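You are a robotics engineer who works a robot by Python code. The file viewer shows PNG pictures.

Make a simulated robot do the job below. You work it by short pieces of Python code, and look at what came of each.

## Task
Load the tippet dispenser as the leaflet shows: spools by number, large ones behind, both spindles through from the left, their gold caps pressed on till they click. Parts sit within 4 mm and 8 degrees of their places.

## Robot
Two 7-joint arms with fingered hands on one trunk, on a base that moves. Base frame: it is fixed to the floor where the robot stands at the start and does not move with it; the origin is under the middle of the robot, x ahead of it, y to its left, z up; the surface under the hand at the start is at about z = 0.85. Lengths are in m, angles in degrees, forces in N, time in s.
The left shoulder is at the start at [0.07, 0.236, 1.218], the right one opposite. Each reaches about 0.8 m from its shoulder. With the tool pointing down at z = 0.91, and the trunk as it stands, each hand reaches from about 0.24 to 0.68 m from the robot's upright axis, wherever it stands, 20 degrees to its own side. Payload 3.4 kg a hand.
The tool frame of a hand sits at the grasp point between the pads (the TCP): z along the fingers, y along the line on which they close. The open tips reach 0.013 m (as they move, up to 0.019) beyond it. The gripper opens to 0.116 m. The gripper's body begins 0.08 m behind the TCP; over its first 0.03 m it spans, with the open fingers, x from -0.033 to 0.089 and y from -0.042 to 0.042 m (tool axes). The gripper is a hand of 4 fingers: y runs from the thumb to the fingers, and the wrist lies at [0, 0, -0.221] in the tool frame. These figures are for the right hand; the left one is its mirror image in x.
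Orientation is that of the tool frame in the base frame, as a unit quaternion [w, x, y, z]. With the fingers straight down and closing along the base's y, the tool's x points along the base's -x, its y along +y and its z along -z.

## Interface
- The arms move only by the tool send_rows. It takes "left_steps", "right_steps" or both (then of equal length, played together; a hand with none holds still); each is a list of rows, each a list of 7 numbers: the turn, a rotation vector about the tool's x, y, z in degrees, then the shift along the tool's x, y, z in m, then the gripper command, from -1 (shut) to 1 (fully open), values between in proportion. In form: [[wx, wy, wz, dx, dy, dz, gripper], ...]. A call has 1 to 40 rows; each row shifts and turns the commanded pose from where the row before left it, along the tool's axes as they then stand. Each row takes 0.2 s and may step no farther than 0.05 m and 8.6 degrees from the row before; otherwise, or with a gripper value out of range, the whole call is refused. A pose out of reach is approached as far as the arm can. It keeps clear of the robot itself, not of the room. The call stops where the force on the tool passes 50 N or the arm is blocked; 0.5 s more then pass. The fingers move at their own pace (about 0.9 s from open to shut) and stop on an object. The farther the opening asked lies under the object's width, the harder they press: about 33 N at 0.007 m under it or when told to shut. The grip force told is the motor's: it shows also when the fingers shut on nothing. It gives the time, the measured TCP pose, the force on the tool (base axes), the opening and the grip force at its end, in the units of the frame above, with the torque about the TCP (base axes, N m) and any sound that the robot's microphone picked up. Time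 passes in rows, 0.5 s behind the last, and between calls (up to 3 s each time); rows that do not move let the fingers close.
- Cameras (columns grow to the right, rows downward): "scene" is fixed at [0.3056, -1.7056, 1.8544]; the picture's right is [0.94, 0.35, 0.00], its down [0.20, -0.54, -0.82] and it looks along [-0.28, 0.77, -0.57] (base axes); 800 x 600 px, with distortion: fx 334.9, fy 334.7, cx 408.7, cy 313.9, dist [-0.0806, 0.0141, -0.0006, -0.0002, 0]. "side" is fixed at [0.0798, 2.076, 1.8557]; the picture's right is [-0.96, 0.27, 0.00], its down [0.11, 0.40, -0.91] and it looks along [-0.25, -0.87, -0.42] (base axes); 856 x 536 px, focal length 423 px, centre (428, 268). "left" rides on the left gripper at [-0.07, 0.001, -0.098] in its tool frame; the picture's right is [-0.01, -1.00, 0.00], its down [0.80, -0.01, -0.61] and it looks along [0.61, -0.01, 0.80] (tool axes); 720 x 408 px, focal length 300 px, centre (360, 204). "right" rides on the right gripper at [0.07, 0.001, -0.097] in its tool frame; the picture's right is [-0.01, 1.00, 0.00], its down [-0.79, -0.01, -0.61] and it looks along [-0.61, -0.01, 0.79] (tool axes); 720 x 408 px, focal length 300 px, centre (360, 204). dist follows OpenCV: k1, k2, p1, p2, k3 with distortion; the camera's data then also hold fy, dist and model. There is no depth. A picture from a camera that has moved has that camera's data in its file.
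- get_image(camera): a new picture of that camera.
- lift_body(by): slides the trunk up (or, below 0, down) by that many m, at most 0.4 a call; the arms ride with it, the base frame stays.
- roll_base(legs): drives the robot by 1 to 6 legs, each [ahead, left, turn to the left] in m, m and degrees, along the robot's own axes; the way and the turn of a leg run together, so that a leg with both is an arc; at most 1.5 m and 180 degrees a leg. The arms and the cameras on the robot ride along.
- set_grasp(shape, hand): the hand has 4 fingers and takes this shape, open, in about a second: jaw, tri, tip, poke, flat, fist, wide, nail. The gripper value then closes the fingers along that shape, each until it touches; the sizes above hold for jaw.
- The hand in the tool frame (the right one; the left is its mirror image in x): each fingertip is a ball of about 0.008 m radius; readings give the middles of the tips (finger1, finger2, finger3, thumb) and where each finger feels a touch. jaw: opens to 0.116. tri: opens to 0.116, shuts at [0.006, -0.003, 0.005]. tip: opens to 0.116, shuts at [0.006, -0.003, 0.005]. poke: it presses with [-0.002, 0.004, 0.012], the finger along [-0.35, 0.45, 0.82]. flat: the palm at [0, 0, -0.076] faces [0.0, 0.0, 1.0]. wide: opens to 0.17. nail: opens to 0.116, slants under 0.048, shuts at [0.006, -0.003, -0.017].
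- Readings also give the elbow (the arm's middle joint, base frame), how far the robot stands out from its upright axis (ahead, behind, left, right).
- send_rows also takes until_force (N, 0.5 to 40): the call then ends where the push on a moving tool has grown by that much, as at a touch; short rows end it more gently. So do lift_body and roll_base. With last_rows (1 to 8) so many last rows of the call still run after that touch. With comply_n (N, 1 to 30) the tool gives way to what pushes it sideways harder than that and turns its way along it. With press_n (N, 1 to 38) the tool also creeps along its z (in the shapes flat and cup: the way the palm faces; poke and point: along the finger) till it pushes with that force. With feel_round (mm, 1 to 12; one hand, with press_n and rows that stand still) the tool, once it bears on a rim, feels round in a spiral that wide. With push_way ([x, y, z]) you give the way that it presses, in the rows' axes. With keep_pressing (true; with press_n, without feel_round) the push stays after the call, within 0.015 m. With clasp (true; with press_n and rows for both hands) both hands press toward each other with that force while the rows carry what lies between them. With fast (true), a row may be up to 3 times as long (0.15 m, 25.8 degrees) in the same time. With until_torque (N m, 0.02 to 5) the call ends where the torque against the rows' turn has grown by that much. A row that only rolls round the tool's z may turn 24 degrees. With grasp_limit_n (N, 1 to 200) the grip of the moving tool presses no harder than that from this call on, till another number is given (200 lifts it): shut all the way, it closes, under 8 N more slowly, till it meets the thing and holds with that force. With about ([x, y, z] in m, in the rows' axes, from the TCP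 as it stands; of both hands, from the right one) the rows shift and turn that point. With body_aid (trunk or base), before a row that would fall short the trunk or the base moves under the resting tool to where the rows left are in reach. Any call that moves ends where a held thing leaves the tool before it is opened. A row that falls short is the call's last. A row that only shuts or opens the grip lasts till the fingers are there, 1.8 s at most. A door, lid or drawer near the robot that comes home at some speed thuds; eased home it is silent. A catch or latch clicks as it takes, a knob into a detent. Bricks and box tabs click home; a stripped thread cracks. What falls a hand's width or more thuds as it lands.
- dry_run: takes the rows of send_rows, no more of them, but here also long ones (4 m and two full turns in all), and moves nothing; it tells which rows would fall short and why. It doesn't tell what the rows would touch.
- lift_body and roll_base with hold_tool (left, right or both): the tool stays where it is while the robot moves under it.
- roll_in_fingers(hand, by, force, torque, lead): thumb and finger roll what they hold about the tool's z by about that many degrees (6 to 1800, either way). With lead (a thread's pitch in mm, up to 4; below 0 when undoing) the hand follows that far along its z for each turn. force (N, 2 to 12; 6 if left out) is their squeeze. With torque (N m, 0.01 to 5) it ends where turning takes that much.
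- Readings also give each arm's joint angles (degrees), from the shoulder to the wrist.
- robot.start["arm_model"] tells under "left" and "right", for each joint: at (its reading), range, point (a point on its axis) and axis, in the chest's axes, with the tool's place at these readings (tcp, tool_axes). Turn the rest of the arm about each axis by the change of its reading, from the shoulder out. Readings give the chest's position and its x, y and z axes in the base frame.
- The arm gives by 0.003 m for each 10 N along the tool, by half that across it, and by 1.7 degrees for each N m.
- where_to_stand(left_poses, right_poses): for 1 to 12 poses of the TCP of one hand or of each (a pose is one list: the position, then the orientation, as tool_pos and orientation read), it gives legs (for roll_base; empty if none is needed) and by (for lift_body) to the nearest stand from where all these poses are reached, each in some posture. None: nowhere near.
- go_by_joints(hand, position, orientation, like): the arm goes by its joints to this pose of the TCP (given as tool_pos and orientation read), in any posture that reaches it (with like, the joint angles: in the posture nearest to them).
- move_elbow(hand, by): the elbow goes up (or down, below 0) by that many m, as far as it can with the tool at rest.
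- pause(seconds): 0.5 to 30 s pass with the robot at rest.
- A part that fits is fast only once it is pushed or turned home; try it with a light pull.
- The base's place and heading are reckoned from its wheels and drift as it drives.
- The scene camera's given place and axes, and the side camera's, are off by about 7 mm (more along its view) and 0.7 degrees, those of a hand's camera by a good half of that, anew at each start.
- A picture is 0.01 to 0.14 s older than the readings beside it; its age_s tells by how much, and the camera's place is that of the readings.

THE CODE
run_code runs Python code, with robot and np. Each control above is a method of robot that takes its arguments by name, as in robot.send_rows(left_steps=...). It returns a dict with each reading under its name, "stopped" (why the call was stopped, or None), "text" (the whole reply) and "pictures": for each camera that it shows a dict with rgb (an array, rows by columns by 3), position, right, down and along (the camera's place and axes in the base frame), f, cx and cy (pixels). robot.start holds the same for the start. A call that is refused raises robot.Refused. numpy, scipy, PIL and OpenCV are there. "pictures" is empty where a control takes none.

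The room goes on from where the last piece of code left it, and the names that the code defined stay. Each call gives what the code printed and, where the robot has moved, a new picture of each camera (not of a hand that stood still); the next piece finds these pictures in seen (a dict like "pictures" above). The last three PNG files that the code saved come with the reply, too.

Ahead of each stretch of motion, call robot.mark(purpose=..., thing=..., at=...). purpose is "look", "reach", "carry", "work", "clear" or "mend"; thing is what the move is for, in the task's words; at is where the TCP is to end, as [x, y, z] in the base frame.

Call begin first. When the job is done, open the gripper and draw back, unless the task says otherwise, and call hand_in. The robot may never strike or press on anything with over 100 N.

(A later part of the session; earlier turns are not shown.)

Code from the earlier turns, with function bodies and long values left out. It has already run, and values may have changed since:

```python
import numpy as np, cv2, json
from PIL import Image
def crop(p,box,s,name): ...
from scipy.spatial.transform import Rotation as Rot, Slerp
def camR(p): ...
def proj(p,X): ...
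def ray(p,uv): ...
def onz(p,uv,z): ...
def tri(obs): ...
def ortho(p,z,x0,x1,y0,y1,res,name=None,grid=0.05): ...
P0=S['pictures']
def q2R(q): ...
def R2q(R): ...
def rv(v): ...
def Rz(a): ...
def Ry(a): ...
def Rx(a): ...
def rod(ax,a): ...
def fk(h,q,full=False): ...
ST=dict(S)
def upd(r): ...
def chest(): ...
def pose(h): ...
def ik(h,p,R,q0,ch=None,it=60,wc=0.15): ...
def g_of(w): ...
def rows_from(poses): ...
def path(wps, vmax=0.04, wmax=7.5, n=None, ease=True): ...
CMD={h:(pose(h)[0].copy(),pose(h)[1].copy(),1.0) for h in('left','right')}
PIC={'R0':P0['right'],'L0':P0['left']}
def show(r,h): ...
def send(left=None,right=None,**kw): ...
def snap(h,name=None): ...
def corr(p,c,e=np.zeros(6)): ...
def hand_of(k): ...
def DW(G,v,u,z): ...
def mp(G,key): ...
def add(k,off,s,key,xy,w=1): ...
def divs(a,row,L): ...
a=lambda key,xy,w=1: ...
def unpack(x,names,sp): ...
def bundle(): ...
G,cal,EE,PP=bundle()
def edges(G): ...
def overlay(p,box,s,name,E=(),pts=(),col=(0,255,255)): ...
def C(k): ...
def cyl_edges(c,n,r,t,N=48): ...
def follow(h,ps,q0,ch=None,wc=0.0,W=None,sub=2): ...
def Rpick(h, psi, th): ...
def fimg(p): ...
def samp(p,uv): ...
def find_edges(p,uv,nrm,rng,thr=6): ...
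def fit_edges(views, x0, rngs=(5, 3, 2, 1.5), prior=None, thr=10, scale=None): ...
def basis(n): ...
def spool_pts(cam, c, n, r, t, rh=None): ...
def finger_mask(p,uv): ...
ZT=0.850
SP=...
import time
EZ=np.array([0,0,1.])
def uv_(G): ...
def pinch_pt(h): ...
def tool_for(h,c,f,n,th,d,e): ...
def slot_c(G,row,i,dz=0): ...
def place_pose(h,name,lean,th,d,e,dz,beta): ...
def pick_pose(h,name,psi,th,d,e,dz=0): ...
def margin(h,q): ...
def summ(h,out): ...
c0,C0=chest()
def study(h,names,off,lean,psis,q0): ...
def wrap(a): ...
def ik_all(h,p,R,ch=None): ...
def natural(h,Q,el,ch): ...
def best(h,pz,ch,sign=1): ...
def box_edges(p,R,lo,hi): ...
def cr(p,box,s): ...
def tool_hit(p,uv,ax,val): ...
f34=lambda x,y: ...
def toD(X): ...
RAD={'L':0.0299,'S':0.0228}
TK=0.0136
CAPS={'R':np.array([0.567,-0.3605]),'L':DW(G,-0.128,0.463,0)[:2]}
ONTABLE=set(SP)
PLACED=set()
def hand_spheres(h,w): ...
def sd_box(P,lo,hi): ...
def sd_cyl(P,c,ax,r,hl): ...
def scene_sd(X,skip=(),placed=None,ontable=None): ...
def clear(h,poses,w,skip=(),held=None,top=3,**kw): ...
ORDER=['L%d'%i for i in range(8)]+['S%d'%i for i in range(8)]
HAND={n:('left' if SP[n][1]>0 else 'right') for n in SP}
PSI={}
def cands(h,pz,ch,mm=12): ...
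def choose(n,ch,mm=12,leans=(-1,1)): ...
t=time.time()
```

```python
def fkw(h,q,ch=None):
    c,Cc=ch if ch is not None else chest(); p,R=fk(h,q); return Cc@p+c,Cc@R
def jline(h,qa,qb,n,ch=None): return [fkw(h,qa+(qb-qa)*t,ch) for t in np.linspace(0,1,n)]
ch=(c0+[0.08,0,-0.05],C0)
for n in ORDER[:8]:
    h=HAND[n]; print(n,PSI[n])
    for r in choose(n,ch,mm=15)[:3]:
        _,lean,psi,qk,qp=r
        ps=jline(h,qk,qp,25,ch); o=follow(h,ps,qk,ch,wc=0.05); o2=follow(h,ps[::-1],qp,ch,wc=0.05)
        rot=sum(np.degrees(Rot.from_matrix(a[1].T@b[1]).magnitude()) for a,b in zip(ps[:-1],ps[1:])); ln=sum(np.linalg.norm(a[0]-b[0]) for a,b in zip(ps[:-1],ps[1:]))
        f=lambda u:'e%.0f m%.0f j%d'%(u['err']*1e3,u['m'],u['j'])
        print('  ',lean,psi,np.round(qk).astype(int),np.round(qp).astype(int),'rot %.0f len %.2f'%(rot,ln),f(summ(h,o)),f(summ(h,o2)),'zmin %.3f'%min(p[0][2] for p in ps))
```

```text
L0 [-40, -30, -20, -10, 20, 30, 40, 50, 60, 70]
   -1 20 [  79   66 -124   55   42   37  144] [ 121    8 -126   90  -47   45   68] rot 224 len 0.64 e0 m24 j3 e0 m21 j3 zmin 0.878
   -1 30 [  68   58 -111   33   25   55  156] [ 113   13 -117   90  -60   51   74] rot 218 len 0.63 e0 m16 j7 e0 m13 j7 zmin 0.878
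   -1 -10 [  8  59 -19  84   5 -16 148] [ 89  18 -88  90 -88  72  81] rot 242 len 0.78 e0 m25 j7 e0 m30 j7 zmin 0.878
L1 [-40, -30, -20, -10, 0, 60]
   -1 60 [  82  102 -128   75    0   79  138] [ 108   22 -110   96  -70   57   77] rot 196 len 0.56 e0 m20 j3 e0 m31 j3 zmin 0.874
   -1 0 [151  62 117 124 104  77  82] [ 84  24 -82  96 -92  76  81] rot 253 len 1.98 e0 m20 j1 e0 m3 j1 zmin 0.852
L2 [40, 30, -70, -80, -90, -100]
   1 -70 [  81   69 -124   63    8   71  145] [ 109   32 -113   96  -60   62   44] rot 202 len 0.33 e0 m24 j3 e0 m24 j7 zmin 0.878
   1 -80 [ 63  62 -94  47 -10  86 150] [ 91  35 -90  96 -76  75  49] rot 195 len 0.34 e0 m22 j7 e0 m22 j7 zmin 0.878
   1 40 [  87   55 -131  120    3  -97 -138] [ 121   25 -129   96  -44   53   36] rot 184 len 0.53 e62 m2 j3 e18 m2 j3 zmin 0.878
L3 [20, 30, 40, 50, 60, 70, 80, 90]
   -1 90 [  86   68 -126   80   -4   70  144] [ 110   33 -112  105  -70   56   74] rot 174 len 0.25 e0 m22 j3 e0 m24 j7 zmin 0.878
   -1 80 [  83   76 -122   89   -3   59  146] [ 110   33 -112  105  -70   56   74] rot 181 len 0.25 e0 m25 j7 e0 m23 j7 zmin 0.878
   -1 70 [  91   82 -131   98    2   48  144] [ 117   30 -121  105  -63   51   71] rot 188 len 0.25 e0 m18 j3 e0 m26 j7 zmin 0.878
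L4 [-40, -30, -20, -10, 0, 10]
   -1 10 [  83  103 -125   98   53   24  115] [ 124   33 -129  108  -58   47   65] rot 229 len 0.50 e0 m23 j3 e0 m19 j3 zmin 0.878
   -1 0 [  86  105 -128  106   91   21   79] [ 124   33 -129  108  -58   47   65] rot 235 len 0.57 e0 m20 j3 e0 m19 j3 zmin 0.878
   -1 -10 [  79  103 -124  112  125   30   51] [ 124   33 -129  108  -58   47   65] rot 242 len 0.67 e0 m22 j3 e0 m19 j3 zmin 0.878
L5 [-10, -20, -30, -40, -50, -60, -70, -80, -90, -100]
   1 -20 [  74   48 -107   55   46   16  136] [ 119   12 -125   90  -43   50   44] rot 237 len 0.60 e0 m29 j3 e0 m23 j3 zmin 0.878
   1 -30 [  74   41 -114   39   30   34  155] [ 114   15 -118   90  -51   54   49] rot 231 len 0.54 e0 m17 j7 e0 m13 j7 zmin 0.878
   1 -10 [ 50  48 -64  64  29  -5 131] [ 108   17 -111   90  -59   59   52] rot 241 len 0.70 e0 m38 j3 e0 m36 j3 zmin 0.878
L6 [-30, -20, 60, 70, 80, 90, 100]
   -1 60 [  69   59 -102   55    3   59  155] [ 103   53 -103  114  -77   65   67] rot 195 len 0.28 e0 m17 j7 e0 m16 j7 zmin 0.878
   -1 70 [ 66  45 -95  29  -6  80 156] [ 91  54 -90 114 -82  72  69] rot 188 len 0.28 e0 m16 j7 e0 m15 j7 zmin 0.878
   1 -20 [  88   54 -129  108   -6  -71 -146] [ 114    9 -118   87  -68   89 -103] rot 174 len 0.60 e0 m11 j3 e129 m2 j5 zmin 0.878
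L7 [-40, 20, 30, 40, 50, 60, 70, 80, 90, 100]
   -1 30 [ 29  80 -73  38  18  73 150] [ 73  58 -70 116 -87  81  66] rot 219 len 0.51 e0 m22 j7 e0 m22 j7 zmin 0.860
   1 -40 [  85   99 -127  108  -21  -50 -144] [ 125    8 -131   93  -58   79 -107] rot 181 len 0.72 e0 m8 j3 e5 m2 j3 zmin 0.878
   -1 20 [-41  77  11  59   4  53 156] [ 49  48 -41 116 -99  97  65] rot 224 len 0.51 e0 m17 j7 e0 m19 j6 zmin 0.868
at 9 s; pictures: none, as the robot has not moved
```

```python
def smooth(t): t=np.clip(t,0,1); return t*t*(3-2*t)
def resample(Pd,Rd,Gd,vmax=0.042,wmax=8.2,slow=None):
    RR=Rot.from_matrix(Rd); dp=np.linalg.norm(np.diff(Pd,axis=0),axis=1); dw=np.degrees((RR[:-1].inv()*RR[1:]).magnitude())
    L=np.r_[0,np.cumsum(dp)]; rem=L[-1]-L[1:]
    vm=np.minimum(vmax,np.minimum(0.010+0.55*L[1:],0.006+0.6*rem))
    c=np.r_[0,np.cumsum(np.maximum(dp/vm,dw/wmax)+1e-9)]; N=int(np.ceil(c[-1])); s=np.arange(len(Pd),dtype=float)
    si=np.interp(np.linspace(0,c[-1],N+1),c,s); fr=Slerp(s,RR)
    return [(np.array([np.interp(x,s,Pd[:,k]) for k in range(3)]),fr(x).as_matrix(),float(np.interp(x,s,Gd))) for x in si]
def arm_clear(h,out,ch):
    X=[]
    for o in out:
        _,_,pts,_=fk(h,o[0],True); a=ch[1]@pts[3]+ch[0]; b=ch[1]@pts[5]+ch[0]; X+= [a+(b-a)*t for t in np.linspace(0,1,7)]
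    return min(float(d.min()) for d in scene_sd(np.array(X)).values())-0.055
def transfer(h,A,B,qa,qb,ch,ta,tb,g0,g1,t0=0.08,t1=0.92,gt=(0.15,0.6)):
    t=np.linspace(0,1,160); P0_,P3=A[0],B[0]; P1=P0_+ta; P2=P3+tb
    Pd=((1-t)**3)[:,None]*P0_+(3*t*(1-t)**2)[:,None]*P1+(3*t*t*(1-t))[:,None]*P2+(t**3)[:,None]*P3
    s=np.clip((t-t0)/(t1-t0),0,1); s=0.5*s+0.5*smooth(s)
    kn=np.linspace(0,1,13); Rk=[fkw(h,qa+(qb-qa)*x,ch)[1] for x in kn]
    ea=Rot.from_matrix(A[1]@Rk[0].T).as_rotvec(); eb=Rot.from_matrix(B[1]@Rk[-1].T).as_rotvec()
    Rk=Rot.from_rotvec(np.outer(1-kn,ea)+np.outer(kn,eb))*Rot.from_matrix(np.array(Rk))
    Rd=Slerp(kn,Rk)(s).as_matrix()
    return resample(Pd,Rd,g0+(g1-g0)*np.clip((t-gt[0])/(gt[1]-gt[0]),0,1))
def plan(h,A,B,qa,g0,g1,w,ch=None,skip=(),held=None,after=None,ups=(0.12,0.18,0.26),dirA=EZ,dirB=EZ,mm=10,nb=5,cmin=6,verbose=True,ts=((0.08,0.92),),**kw):
    ch=ch if ch is not None else chest(); qa=np.array(qa,float)
    Q,el=ik_all(h,B[0],B[1],ch); s=1 if h=='left' else -1
    ok=(margin(h,Q).min(1)>5)&(s*(el-ch[0])[:,1]>0.2)&(el[:,2]>0.98); Q=Q[ok]
    if not len(Q): return []
    D=np.linalg.norm(Q-qa,axis=1); sel=[]
    for i in D.argsort():
        if all(np.linalg.norm(Q[i]-Q[j])>25 for j in sel): sel.append(i)
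        if len(sel)==nb: break
    base=min(clear(h,[A],w,skip,held,1,**kw)[0][0],clear(h,[B],w,skip,held,1,**kw)[0][0]); res=[]
    for i in sel:
      for t0,t1 in ts:
        for up in ups:
            ua,ub=(up,up) if np.isscalar(up) else up
            ps=transfer(h,A,B,qa,Q[i],ch,dirA*ua,dirB*ub,g0,g1,t0,t1)
            cl=clear(h,ps,w,skip,held,2,**kw); clm=clear(h,ps[4:-4],w,skip,held,1,**kw) if len(ps)>9 else cl
            if cl[0][0]<min(cmin,base-1) or (len(ps)>9 and clm[0][0]<cmin+6): continue
            o=follow(h,ps+([after] if after is not None else []),qa,ch,wc=0.05); u=summ(h,o); ac=arm_clear(h,o[::2],ch)
            if u['err']<0.0015 and ac>0.01:
                cost=len(ps)+max(0,22-u['m'])*0.6+max(0,u['dq']-18)*0.3+up*5 if np.isscalar(up) else len(ps)+max(0,22-u['m'])*0.6+max(0,u['dq']-18)*0.3
                res.append(dict(cost=cost,ps=ps,q=o[len(ps)-1][0],qend=o[-1][0],m=u['m'],j=u['j'],dq=u['dq'],cl=cl[0],clm=clm[0],up=up,n=len(ps)-1,ac=ac)); break
    res.sort(key=lambda r:r['cost'])
    if verbose:
        for r in res[:2]: print('   n',r['n'],'m %.0f j%d dq %.0f'%(r['m'],r['j'],r['dq']),r['cl'],r['clm'],'up',r['up'],np.round(r['q']).astype(int))
    return res
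def held_in(h,th,d,e,r):
    p,R=tool_for(h,np.zeros(3),np.array([1.,0,0]),EZ,th,d,e); return R.T@(-p),R.T@EZ,r
t=time.time()
for dz in(0,-0.05):
    ch=(c0+[0.08,0,dz],C0); print('dz',dz); q=None
    for n,psi in(('L0',20),('L1',60),('L3',70),('L4',10),('L6',60),('L7',30)):
        j=int(n[1]); kw=dict(ontable=ORDER[j:],placed=ORDER[:j]); h='right'
        pk=pick_pose(h,n,psi,70,0.006,0.002); pre=(pk[0]+[0,0,0.025],pk[1]); pl=place_pose(h,n,-1,70,0.006,0.002,0.03,0)
        if q is None: q=[r for r in choose(n,ch,leans=(-1,)) if r[2]==psi][0][3]
        else:
            print(' to',n); r=plan(h,last,pre,q,0,0,0.07,ch,after=pk,**kw)
            if not r: print('   none'); q=None; continue
            q=r[0]['qend']
        print(' carry',n); r=plan(h,pk,pl,q,0,0,0.058,ch,skip=(n,),held=held_in(h,70,0.006,0.002,0.03),**kw)
        if not r: print('   none'); q=None; continue
        q=r[0]['q']; last=pl
print(time.time()-t)
```

```text
dz 0
 carry L0
   n 32 m 17 j7 dq 9 (0.0, 'table') (32.5, 'leaflet') up 0.12 [ 89  18 -93  90 -88  67  81]
   n 32 m 17 j7 dq 8 (0.0, 'table') (32.9, 'leaflet') up 0.12 [ 89  18 -93  90 -88  67  81]
 to L1
   n 29 m 27 j3 dq 7 (16.3, 'L1') (35.3, 'endR') up 0.12 [  60   94 -117   71   10   80  129]
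   n 29 m 29 j6 dq 6 (16.3, 'L1') (30.4, 'endR') up 0.12 [  56   94 -113   71   11   80  129]
 carry L1
   n 28 m 28 j3 dq 7 (0.0, 'table') (25.6, 'endR') up 0.12 [ 87  24 -90  95 -90  69  80]
   n 28 m 28 j3 dq 7 (0.0, 'table') (26.7, 'endR') up 0.12 [ 87  24 -91  95 -89  68  80]
 to L3
   n 27 m 21 j7 dq 5 (10.9, 'pL2') (12.1, 'endR') up 0.12 [ 55  80 -95  95  -3  48 145]
   n 28 m 19 j7 dq 6 (10.9, 'pL2') (45.4, 'endR') up 0.18 [ 53  80 -93  95  -4  48 145]
 carry L3
   n 28 m 23 j7 dq 6 (0.0, 'table') (32.4, 'endR') up 0.18 [ 87  36 -90 104 -89  69  77]
   n 28 m 23 j7 dq 6 (0.0, 'table') (32.5, 'endR') up 0.18 [ 87  36 -90 104 -89  69  77]
 to L4
   n 33 m 36 j6 dq 9 (16.3, 'L4') (34.2, 'endR') up 0.12 [  57   97 -108   95   67   33  105]
   n 33 m 32 j6 dq 10 (16.3, 'L4') (31.2, 'endR') up 0.12 [  50   97 -102   95   68   33  105]
 carry L4
   n 33 m 35 j4 dq 12 (0.0, 'table') (31.0, 'endR') up 0.12 [ 84  42 -87 108 -90  71  75]
   n 33 m 35 j4 dq 12 (0.0, 'table') (30.9, 'endR') up 0.12 [ 85  42 -88 108 -89  70  75]
 to L6
   n 28 m 12 j7 dq 8 (10.9, 'pL5') (41.0, 'endR') up 0.12 [ 58  55 -87  48  -6  62 157]
   n 28 m 12 j7 dq 8 (10.9, 'pL5') (40.8, 'endR') up 0.12 [ 59  55 -88  48  -5  62 157]
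 carry L6
   n 28 m 16 j7 dq 7 (0.0, 'table') (35.8, 'pL5') up 0.12 [ 88  54 -93 114 -85  68  68]
   n 28 m 16 j7 dq 7 (0.0, 'table') (35.3, 'pL5') up 0.12 [ 88  54 -93 114 -85  68  68]
 to L7
   none
dz -0.05
 carry L0
   n 32 m 22 j3 dq 8 (0.0, 'table') (32.1, 'leaflet') up 0.12 [ 107   16 -106   90  -69   60   78]
   n 32 m 23 j3 dq 7 (0.0, 'table') (31.4, 'leaflet') up 0.12 [ 107   16 -106   90  -69   60   78]
 to L1
   n 29 m 23 j3 dq 6 (16.3, 'L1') (27.9, 'endR') up 0.12 [  78  105 -119   79   -3   79  142]
   n 29 m 19 j3 dq 6 (16.3, 'L1') (32.8, 'endR') up 0.12 [  83  106 -122   79   -6   79  144]
 carry L1
   n 28 m 24 j3 dq 6 (0.0, 'table') (25.5, 'endR') up 0.12 [ 92  24 -88  95 -85  73  80]
   n 28 m 24 j3 dq 6 (0.0, 'table') (25.9, 'endR') up 0.12 [ 93  24 -89  95 -84  72  80]
 to L3
   n 27 m 12 j7 dq 5 (10.9, 'pL2') (13.7, 'endR') up 0.12 [ 65  87 -99 102  -8  48 154]
   n 28 m 9 j7 dq 6 (10.9, 'pL2') (46.9, 'endR') up 0.18 [ 63  87 -97 102  -8  48 154]
 carry L3
   n 28 m 14 j7 dq 5 (0.0, 'table') (32.6, 'endR') up 0.18 [ 93  36 -89 104 -83  72  77]
   n 28 m 14 j7 dq 7 (0.0, 'table') (32.7, 'endR') up 0.18 [ 93  36 -89 104 -83  72  77]
 to L4
   n 33 m 23 j3 dq 7 (16.3, 'L4') (34.9, 'endR') up 0.12 [  79  107 -117  102   47   21  121]
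   n 33 m 31 j3 dq 7 (16.3, 'L4') (32.2, 'endR') up 0.12 [  69  106 -110  102   53   23  117]
 carry L4
   n 32 m 24 j3 dq 8 (0.0, 'table') (31.5, 'endR') up 0.12 [ 90  42 -86 108 -84  75  75]
   n 32 m 24 j3 dq 8 (0.0, 'table') (31.5, 'endR') up 0.12 [ 91  42 -87 108 -83  74  75]
 to L6
   n 28 m 7 j7 dq 5 (10.9, 'pL5') (40.4, 'leaflet') up 0.12 [ 69  62 -96  59  -4  58 161]
   n 28 m 7 j7 dq 5 (10.9, 'pL5') (40.6, 'endR') up 0.12 [ 68  62 -95  59  -5  58 161]
 carry L6
   n 28 m 12 j7 dq 5 (0.0, 'table') (35.7, 'endR') up 0.12 [ 97  54 -93 114 -78  72  69]
   n 28 m 12 j7 dq 5 (0.0, 'table') (34.8, 'endR') up 0.12 [ 97  54 -94 114 -78  71  68]
 to L7
   n 31 m 18 j7 dq 7 (2.3, 'endR') (43.9, 'endR') up 0.12 [  63   85 -112   45   25   72  149]
   n 31 m 18 j7 dq 7 (2.3, 'endR') (44.1, 'endR') up 0.12 [  63   85 -112   45   25   72  149]
 carry L7
   n 31 m 22 j7 dq 9 (0.0, 'table') (23.4, 'endR') up 0.12 [ 90  59 -85 116 -80  76  65]
   n 31 m 22 j7 dq 9 (0.0, 'table') (23.8, 'endR') up 0.12 [ 89  59 -85 116 -80  76  65]
31.8079674243927
at 9 s; pictures: none, as the robot has not moved
```

```python
robot.mark(purpose='reach',thing='large spool 0X',at=[0.70,-0.506,0.878])
r=upd(robot.roll_base(legs=[[0.09,0,0]])); print(r['text'])
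for h in CMD: CMD[h]=(*pose(h),CMD[h][2])
snap('left','L3'); snap('right','R2')
overlay(C('R2'),(0,0,720,408),2,'a.png',edges(G)+sum([cyl_edges(np.array([*SP[n],ZT+TK/2]),[0,0,1],RAD[n[0]],TK) for n in SP],[]))
overlay(C('L3'),(0,0,720,408),2,'b.png',edges(G)+sum([cyl_edges(np.array([*SP[n],ZT+TK/2]),[0,0,1],RAD[n[0]],TK) for n in SP],[]))
```

```text
clock: 11.0
left_tool_pos: [0.633, -0.0241, 1.1117]
left_orientation: [0.609, 0.051, 0.791, -0.041]
left_force: [-0.5, 0.3, -0.4]
left_torque: [-0.02, 0.0, 0.0]
left_opening: 0.116
left_grip_force: 0.0
left_shape: jaw
left_fingertips: [[-0.0193, 0.0661, 0.0046], [0.0187, 0.0667, 0.005], [0.0191, -0.0662, 0.0055], [-0.0185, -0.0659, 0.0049]]
left_joint angles: [111.7, 13.8, -117.4, 116.8, -157.1, 81.2, 27.3]
left_elbow: [0.4166, 0.2782, 1.3054]
right_tool_pos: [0.5154, -0.4197, 1.111]
right_orientation: [-0.001, 0.001, 1.0, 0.001]
right_force: [0.7, 0.3, -0.7]
right_torque: [0.0, 0.01, 0.02]
right_opening: 0.0762
right_grip_force: 0.0
right_shape: tip
right_fingertips: [[0.019, 0.046, 0.0051], [-0.0192, 0.0466, 0.0051], [-0.0195, -0.046, 0.0054], [0.0189, -0.0456, 0.005]]
right_joint angles: [-12.2, 118.6, 13.3, 100.0, -62.4, 84.9, 105.2]
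right_elbow: [0.21, -0.4705, 1.3483]
trunk travel left (down, up): [-0.726, 0.214]
robot x, y, heading: [0.088, -0.0015, -0.1]
stands out: [0.573, 0.263, 0.342, 0.546]
chest position: [0.0912, -0.0014, 1.2182]
chest axes: [[1.0, -0.0004, -0.0014], [0.0004, 1.0, 0.0015], [0.0014, -0.0015, 1.0]]
at 11 s; pictures: scene, right, left, side, a.png, b.png
```

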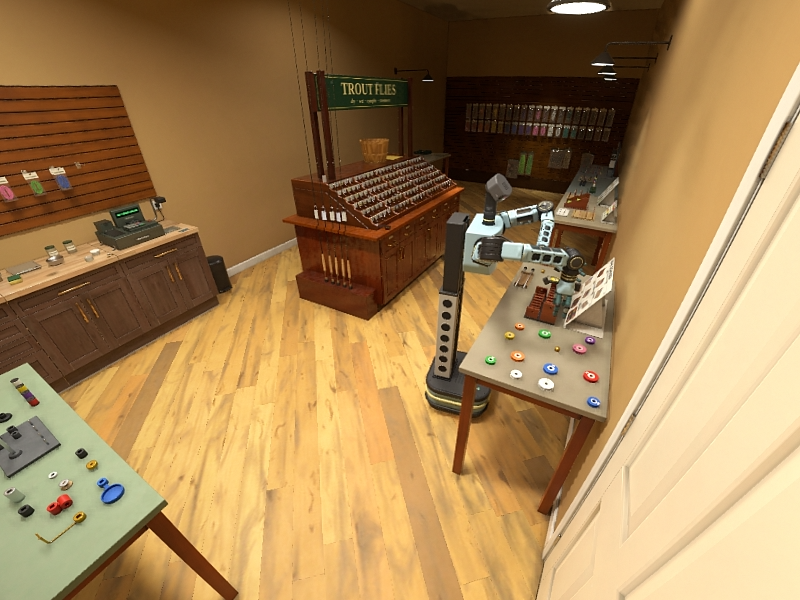

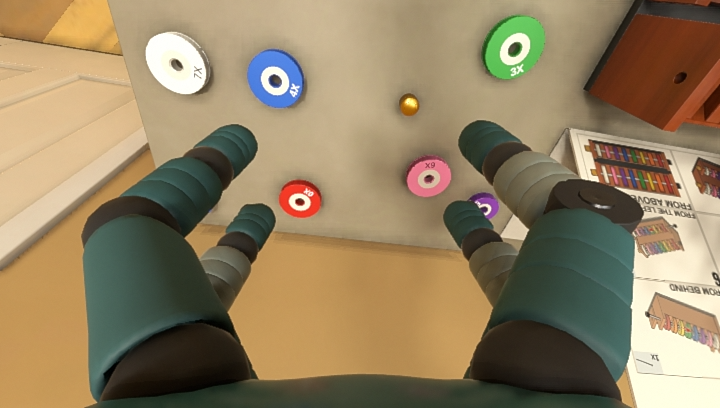

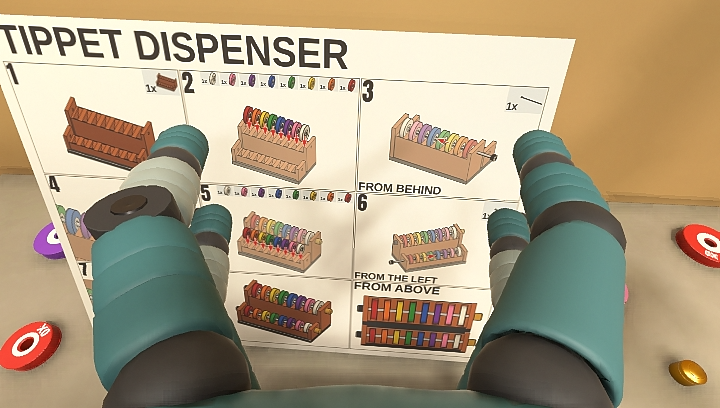

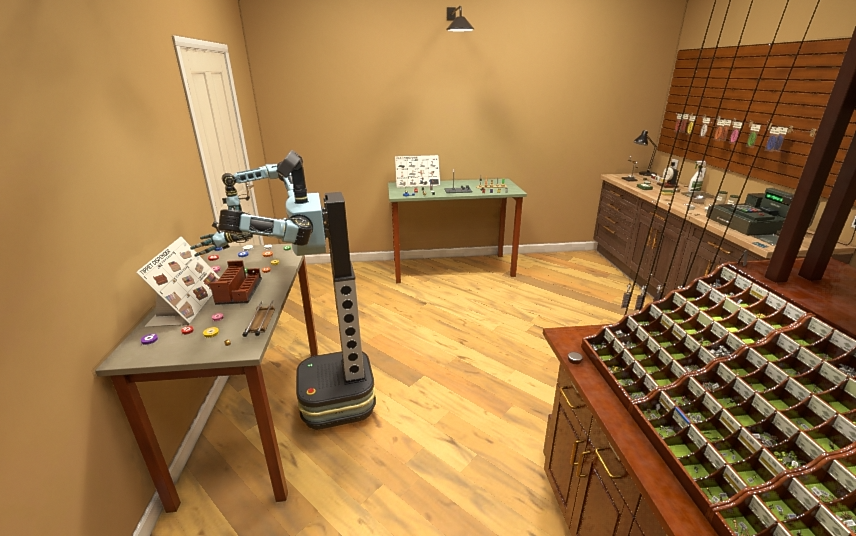

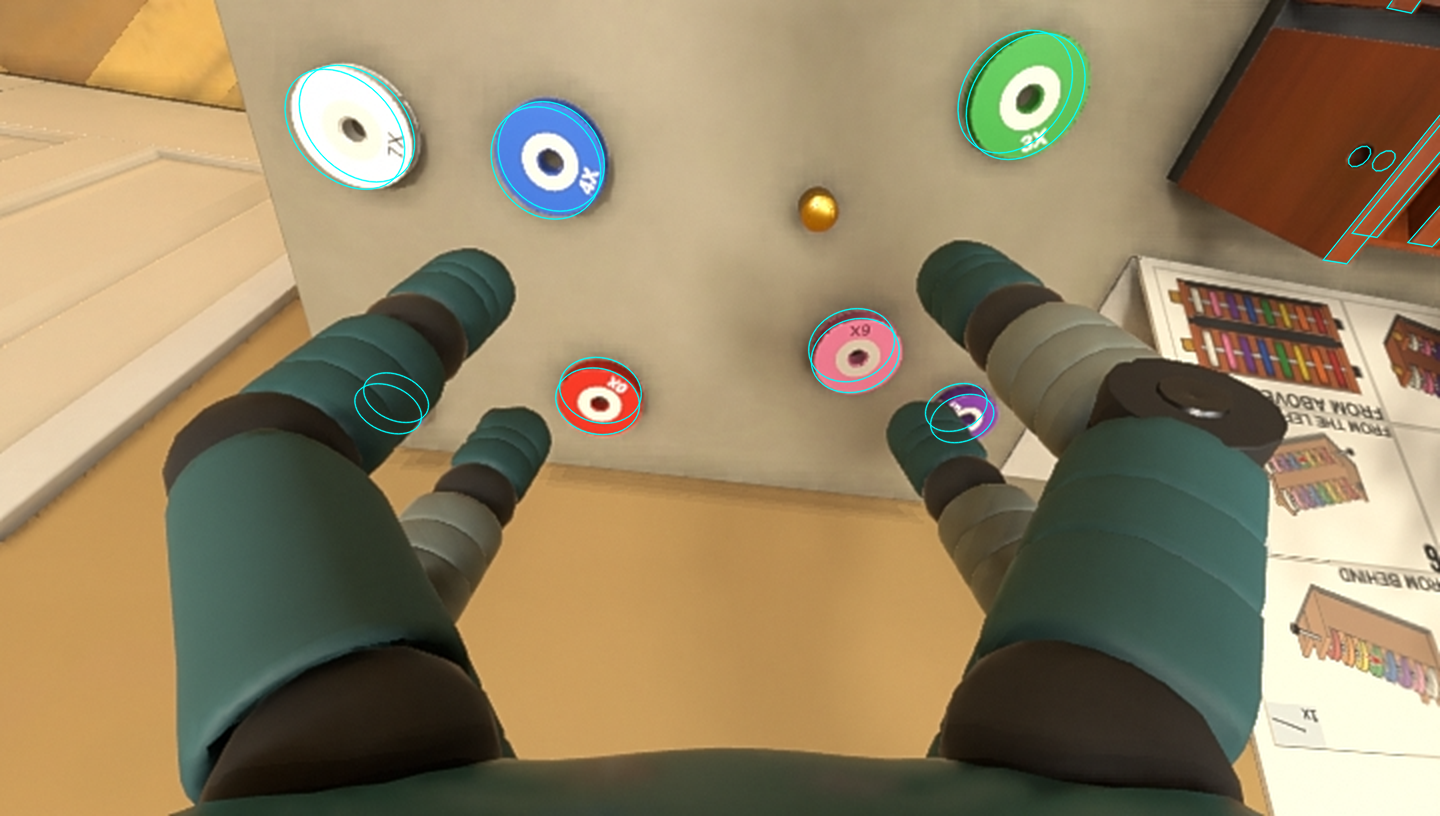

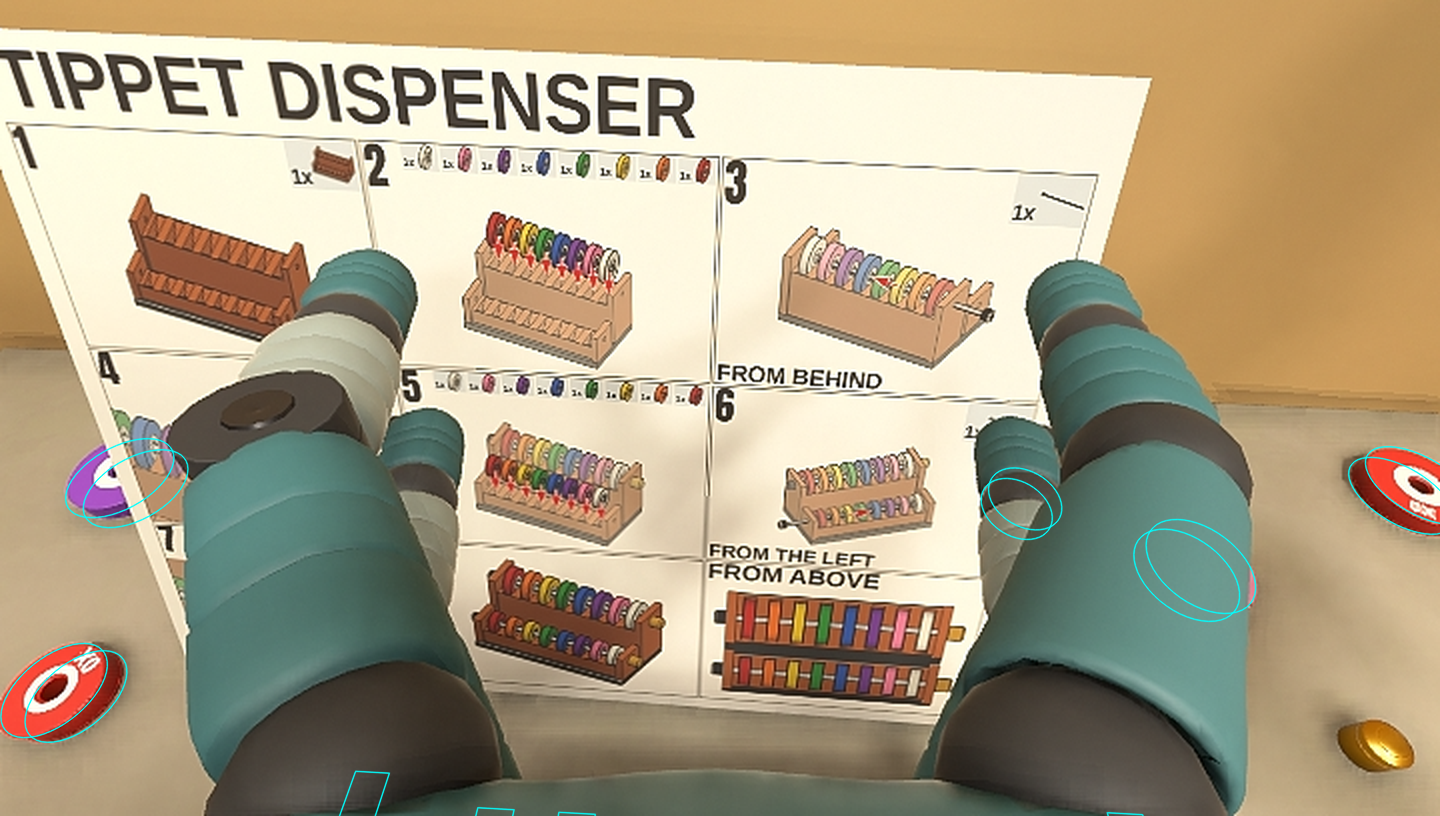

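```python
ims=np.mean([robot.get_image(camera='left')['pictures']['left']['rgb'].astype(float) for _ in range(4)],0).astype(np.uint8); pp={'rgb':ims}
Image.fromarray(np.vstack([np.hstack([cr(pp,(230,95,330,165),8),cr(pp,(395,100,505,170),8)[:,:800]]),np.hstack([cr(pp,(235,272,335,342),8),cr(pp,(195,68,295,138),8)])])).save('a.png')
c0,C0=chest()
qL=ST['left_joint angles']; qR=ST['right_joint angles']
pk=pick_pose('right','L0',20,70,0.006,0.002); pre=(pk[0]+[0,0,0.035]-0.01*np.array([np.cos(np.radians(20)),np.sin(np.radians(20)),0]),pk[1])
rR=plan('right',CMD['right'],pre,qR,g_of(0.076),g_of(0.076),0.076,ups=((0.0,0.08),),after=pk,nb=10)
for r in rR[:3]: print(r['n'],np.round(r['q']),robot.dry_run(right_steps=rows_from(r['ps']))['text'][:200])
wait=(np.array([0.56,0.30,1.05]),Rpick('left',-80,66))
rL=plan('left',CMD['left'],wait,qL,1,g_of(0.076),0.116,ups=((0.06,0.0),),dirA=np.array([-1,0.3,0.2]),nb=6)
for r in rL[:2]: print(r['n'],np.round(r['q']),robot.dry_run(left_steps=rows_from(r['ps']))['text'][:200])
```

```text
n 23 m 2 j7 dq 11 (27.6, 'L0') (77.2, 'L0') up (0.0, 0.08) [ 27  66 -43  57 -14  34 169]
23 [ 27.  66. -43.  57. -14.  34. 169.] right hand would fall short: row 20, 21, 22, 23 (row 20: joint 1 at its end (1 is at the shoulder); short by 0.007 m and 3.0 degrees; another posture of the arm reaches the last pose; with body_aid th
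   n 18 m 2 j7 dq 18 (96.2, 'leaflet') (96.9, 'endR') up (0.06, 0.0) [  79   81  -91   87  -23   70 -170]
   n 19 m 2 j7 dq 16 (96.2, 'leaflet') (102.8, 'endR') up (0.06, 0.0) [  75   81  -87   87  -23   71 -170]
18 [  79.   81.  -91.   87.  -23.   70. -170.] every row is in reach
left fingertips at the last pose, as now bent (base frame): [[0.627, 0.3, 1.064], [0.625, 0.315, 1.029], [0.495, 0.292, 1.03], [0.497, 0.276, 1.064]]
19 [  75.   81.  -87.   87.  -23.   71. -170.] every row is in reach
left fingertips at the last pose, as now bent (base frame): [[0.627, 0.3, 1.064], [0.625, 0.315, 1.029], [0.495, 0.292, 1.03], [0.497, 0.277, 1.064]]
at 11 s; pictures: scene, side, a.png
```

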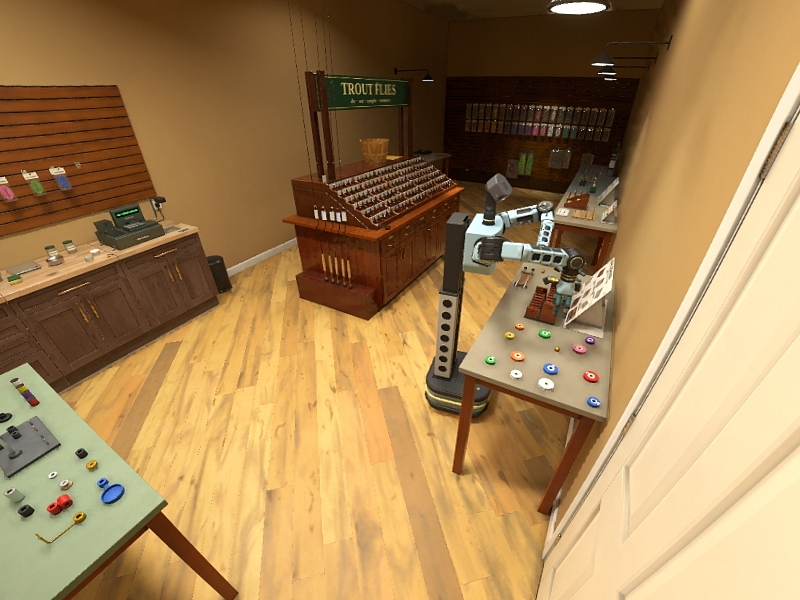

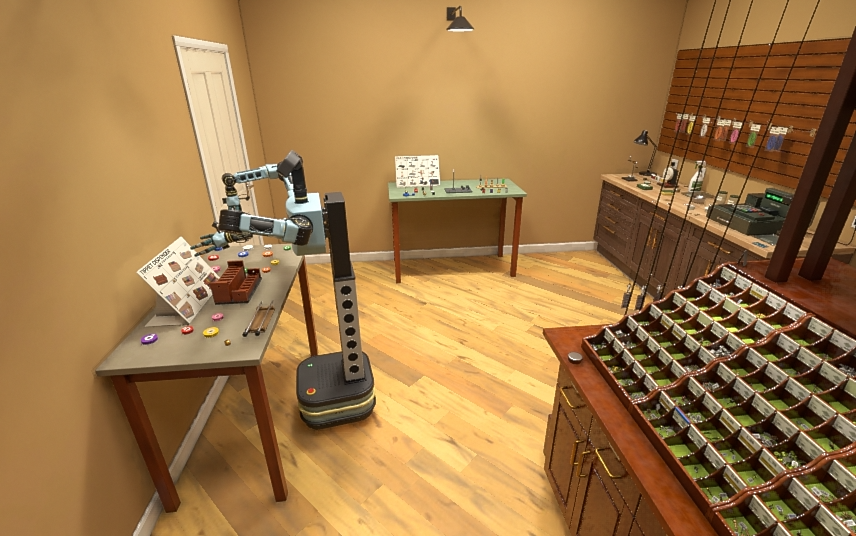

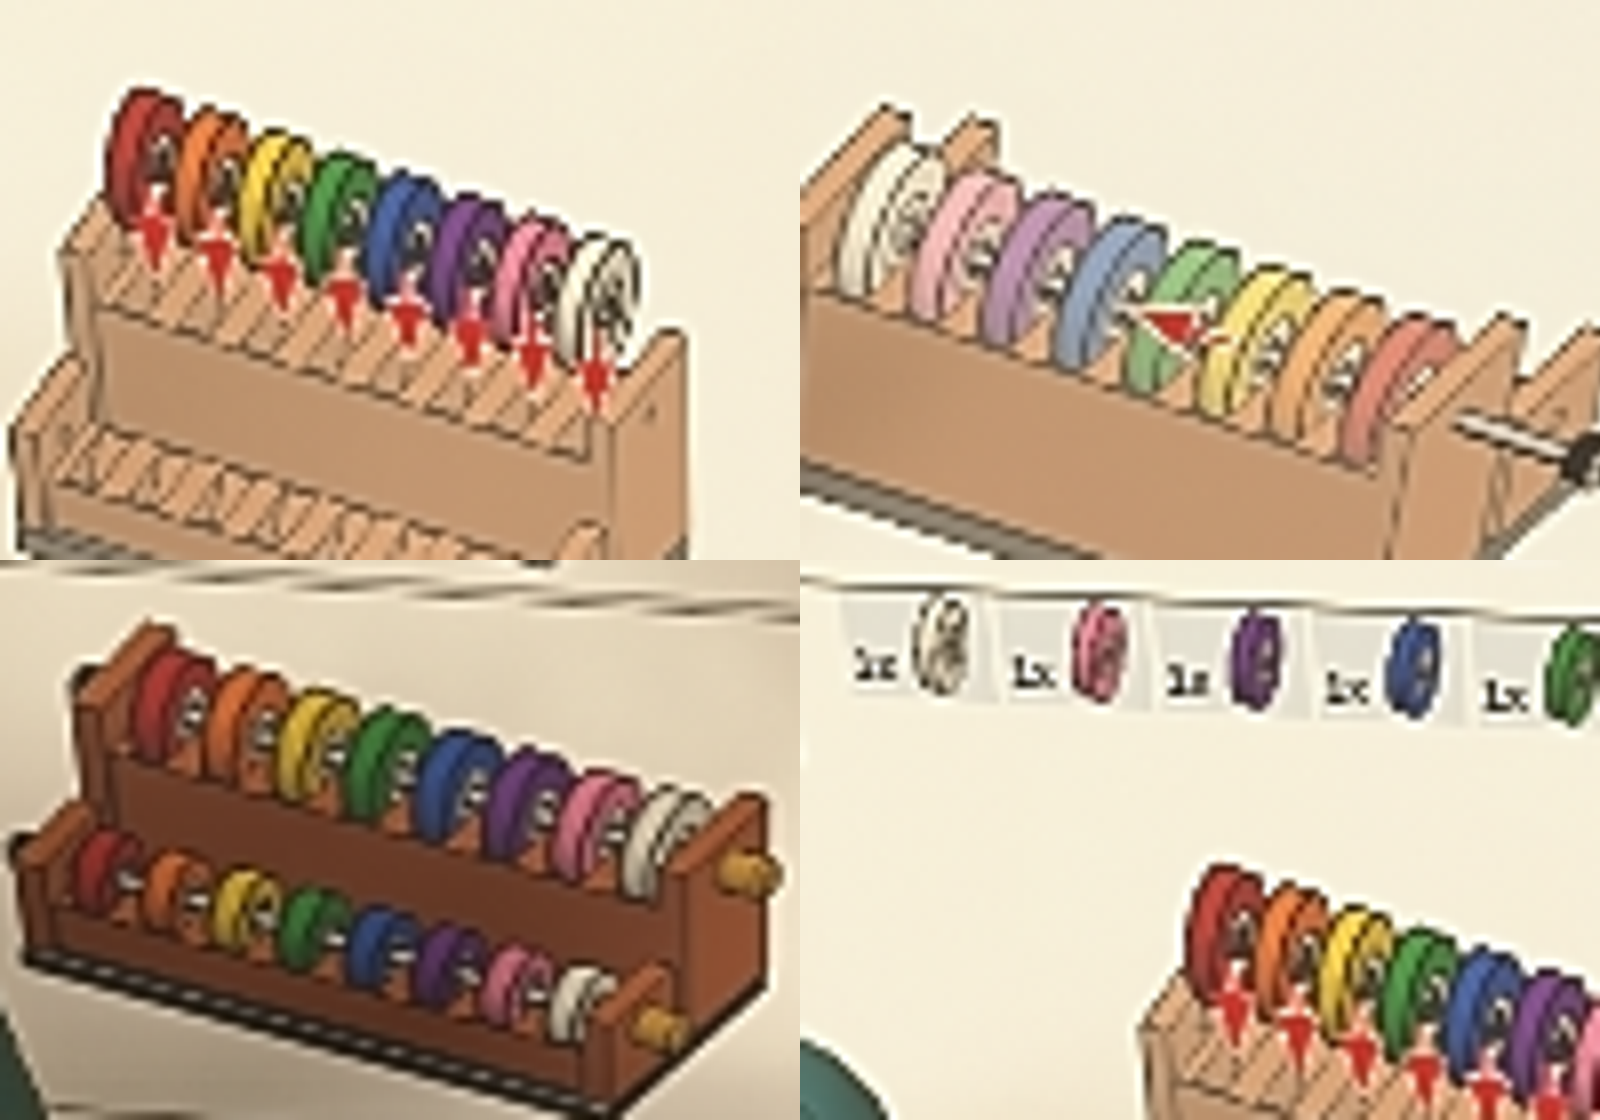

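```python
U,V=uv_(G)
Rw=np.stack([-U,np.cross(-EZ,-U),-EZ],1)
wait=(np.array([0.575,0.27,1.07]),Rw)
rL=plan('left',CMD['left'],wait,qL,1,1,0.116,ups=((0.06,0.0),),dirA=np.array([-1,0.3,0.2]),nb=4)
for r in rL[:1]: print(r['n'],np.round(r['q']),robot.dry_run(left_steps=rows_from(r['ps']))['text'][:200])
Q,el=ik_all('right',*pre); m=margin('right',Q).min(1)
for q,e,mm in zip(Q,el,m):
    if q[5]>0 and mm>15 and q[6]>0: print(np.round(q),e,round(mm))
```

```text
n 16 m 7 j5 dq 7 (96.2, 'leaflet') (99.6, 'endR') up (0.06, 0.0) [ 108   56 -100   98  -79   93   31]
   n 16 m 7 j5 dq 6 (95.4, 'endR') (95.4, 'endR') up (0.06, 0.0) [ 108   56 -100   98  -80   94   31]
16 [ 108.   56. -100.   98.  -79.   93.   31.] every row is in reach
left fingertips at the last pose, as now bent (base frame): [[0.513, 0.3, 1.064], [0.507, 0.262, 1.064], [0.637, 0.24, 1.064], [0.643, 0.278, 1.064]]
[ 81.  19. 130.  57. 147.  83. 145.] [ 0.4037 -0.3463  1.1593] 17
[  81.   67. -131.   57.   49.   40.  138.] [ 0.2812 -0.4792  1.1803] 16
[  77.   68. -123.   57.   44.   38.  140.] [ 0.2757 -0.481   1.175 ] 24
[  72.   69. -115.   57.   39.   37.  142.] [ 0.2704 -0.4824  1.1694] 30
[  67.   70. -107.   57.   33.   36.  145.] [ 0.2654 -0.4833  1.1635] 27
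[ 61.  70. -98.  57.  27.  35. 148.] [ 0.2606 -0.4839  1.1573] 24
[ 55.  70. -89.  57.  21.  35. 150.] [ 0.256  -0.4841  1.1509] 22
[ 49.  70. -80.  57.  15.  34. 153.] [ 0.2518 -0.4838  1.1443] 19
[ 43.  70. -71.  57.   9.  34. 157.] [ 0.2479 -0.4831  1.1375] 15
at 11 s; pictures: scene, side
```

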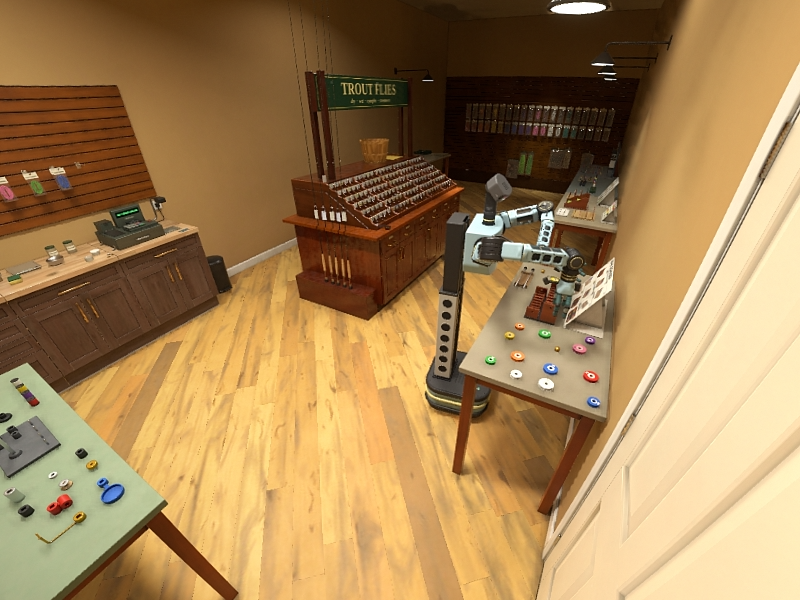

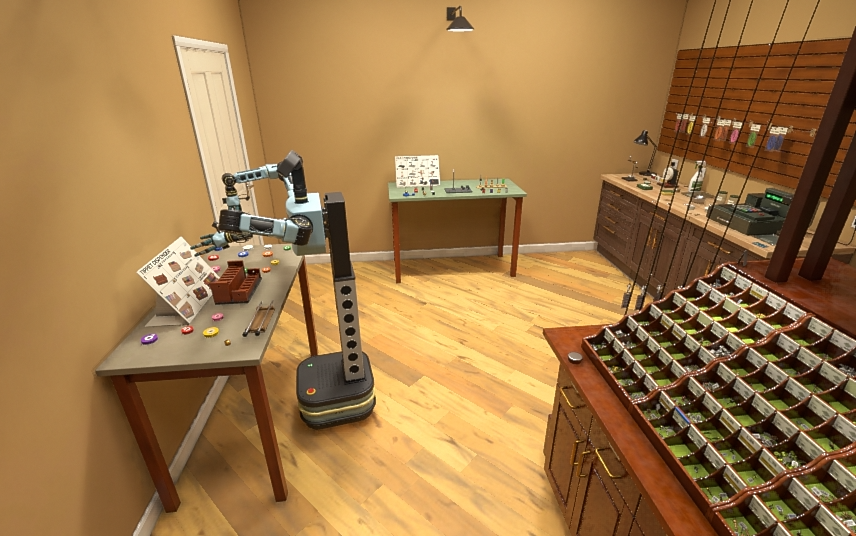

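```python
pre=(pk[0]+[0,0,0.06]-0.015*np.array([np.cos(np.radians(20)),np.sin(np.radians(20)),0]),pk[1])
Q,el=ik_all('right',*pre); qb=Q[np.linalg.norm(Q-[65,70,-104,57,31,36,146],axis=1).argmin()]; print(qb)
jl=jline('right',np.array(qR),qb,30); print(clear('right',jl,0.076)); print(np.array([p[0] for p in jl[::4]]))
robot.mark(purpose='reach',thing='large spool 2X',at=[0.56,0.37,0.878])
r=send(left=rL[0]['ps']); snap('left','L4')
robot.mark(purpose='reach',thing='large spool 0X',at=pk[0].tolist())
r=upd(robot.go_by_joints(hand='right',position=pre[0].tolist(),orientation=R2q(pre[1]),like=qb.tolist())); CMD['right']=(pre[0],pre[1],CMD['right'][2]); show(r,'right'); snap('right','R3')
def allE(): return edges(G)+sum([cyl_edges(np.array([*SP[n],ZT+TK/2]),[0,0,1],RAD[n[0]],TK) for n in ONTABLE],[])+sum([cyl_edges(slot_c(G,n[0],int(n[1])),uv_(G)[0],RAD[n[0]],TK) for n in PLACED],[])
overlay(C('R3'),(0,0,720,408),2,'a.png',allE()); overlay(C('L4'),(0,0,720,408),2,'b.png',allE())
```

```text
[  66.1696   74.784  -100.6499   62.9931   24.5472   33.1013  150.4313]
[(51.0, 'L0'), (59.3, 'L4'), (63.0, 'wall')]
[[ 0.5142 -0.4175  1.1108]
 [ 0.517  -0.4303  1.0932]
 [ 0.5324 -0.4411  1.0781]
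 [ 0.5566 -0.4541  1.0612]
 [ 0.5859 -0.4689  1.0385]
 [ 0.6174 -0.4828  1.0087]
 [ 0.6489 -0.4951  0.9751]
 [ 0.6789 -0.5084  0.9446]]
left t 15.4 stopped None pos [0.5751 0.2703 1.0699] err mm [ 0.1  0.3 -0.1] deg [ 0.  -0.   0.2] F [0.0, 0.1, 0.4] open 0.116 grip 0.1 q [98.8, 56.8, -88.4, 98.3, -84.0, 98.1, 32.5]
right t 18.1 stopped None pos [ 0.6854 -0.5131  0.938 ] err mm [-0.6 -0.5 -0.4] deg [ 0.2  0.2 -0.2] F [0.3, 0.0, -0.7] open 0.0765 grip 0.1 q [60.0, 75.6, -92.5, 63.8, 20.5, 32.3, 152.5]
at 18 s; pictures: scene, right, left, side, a.png, b.png
```

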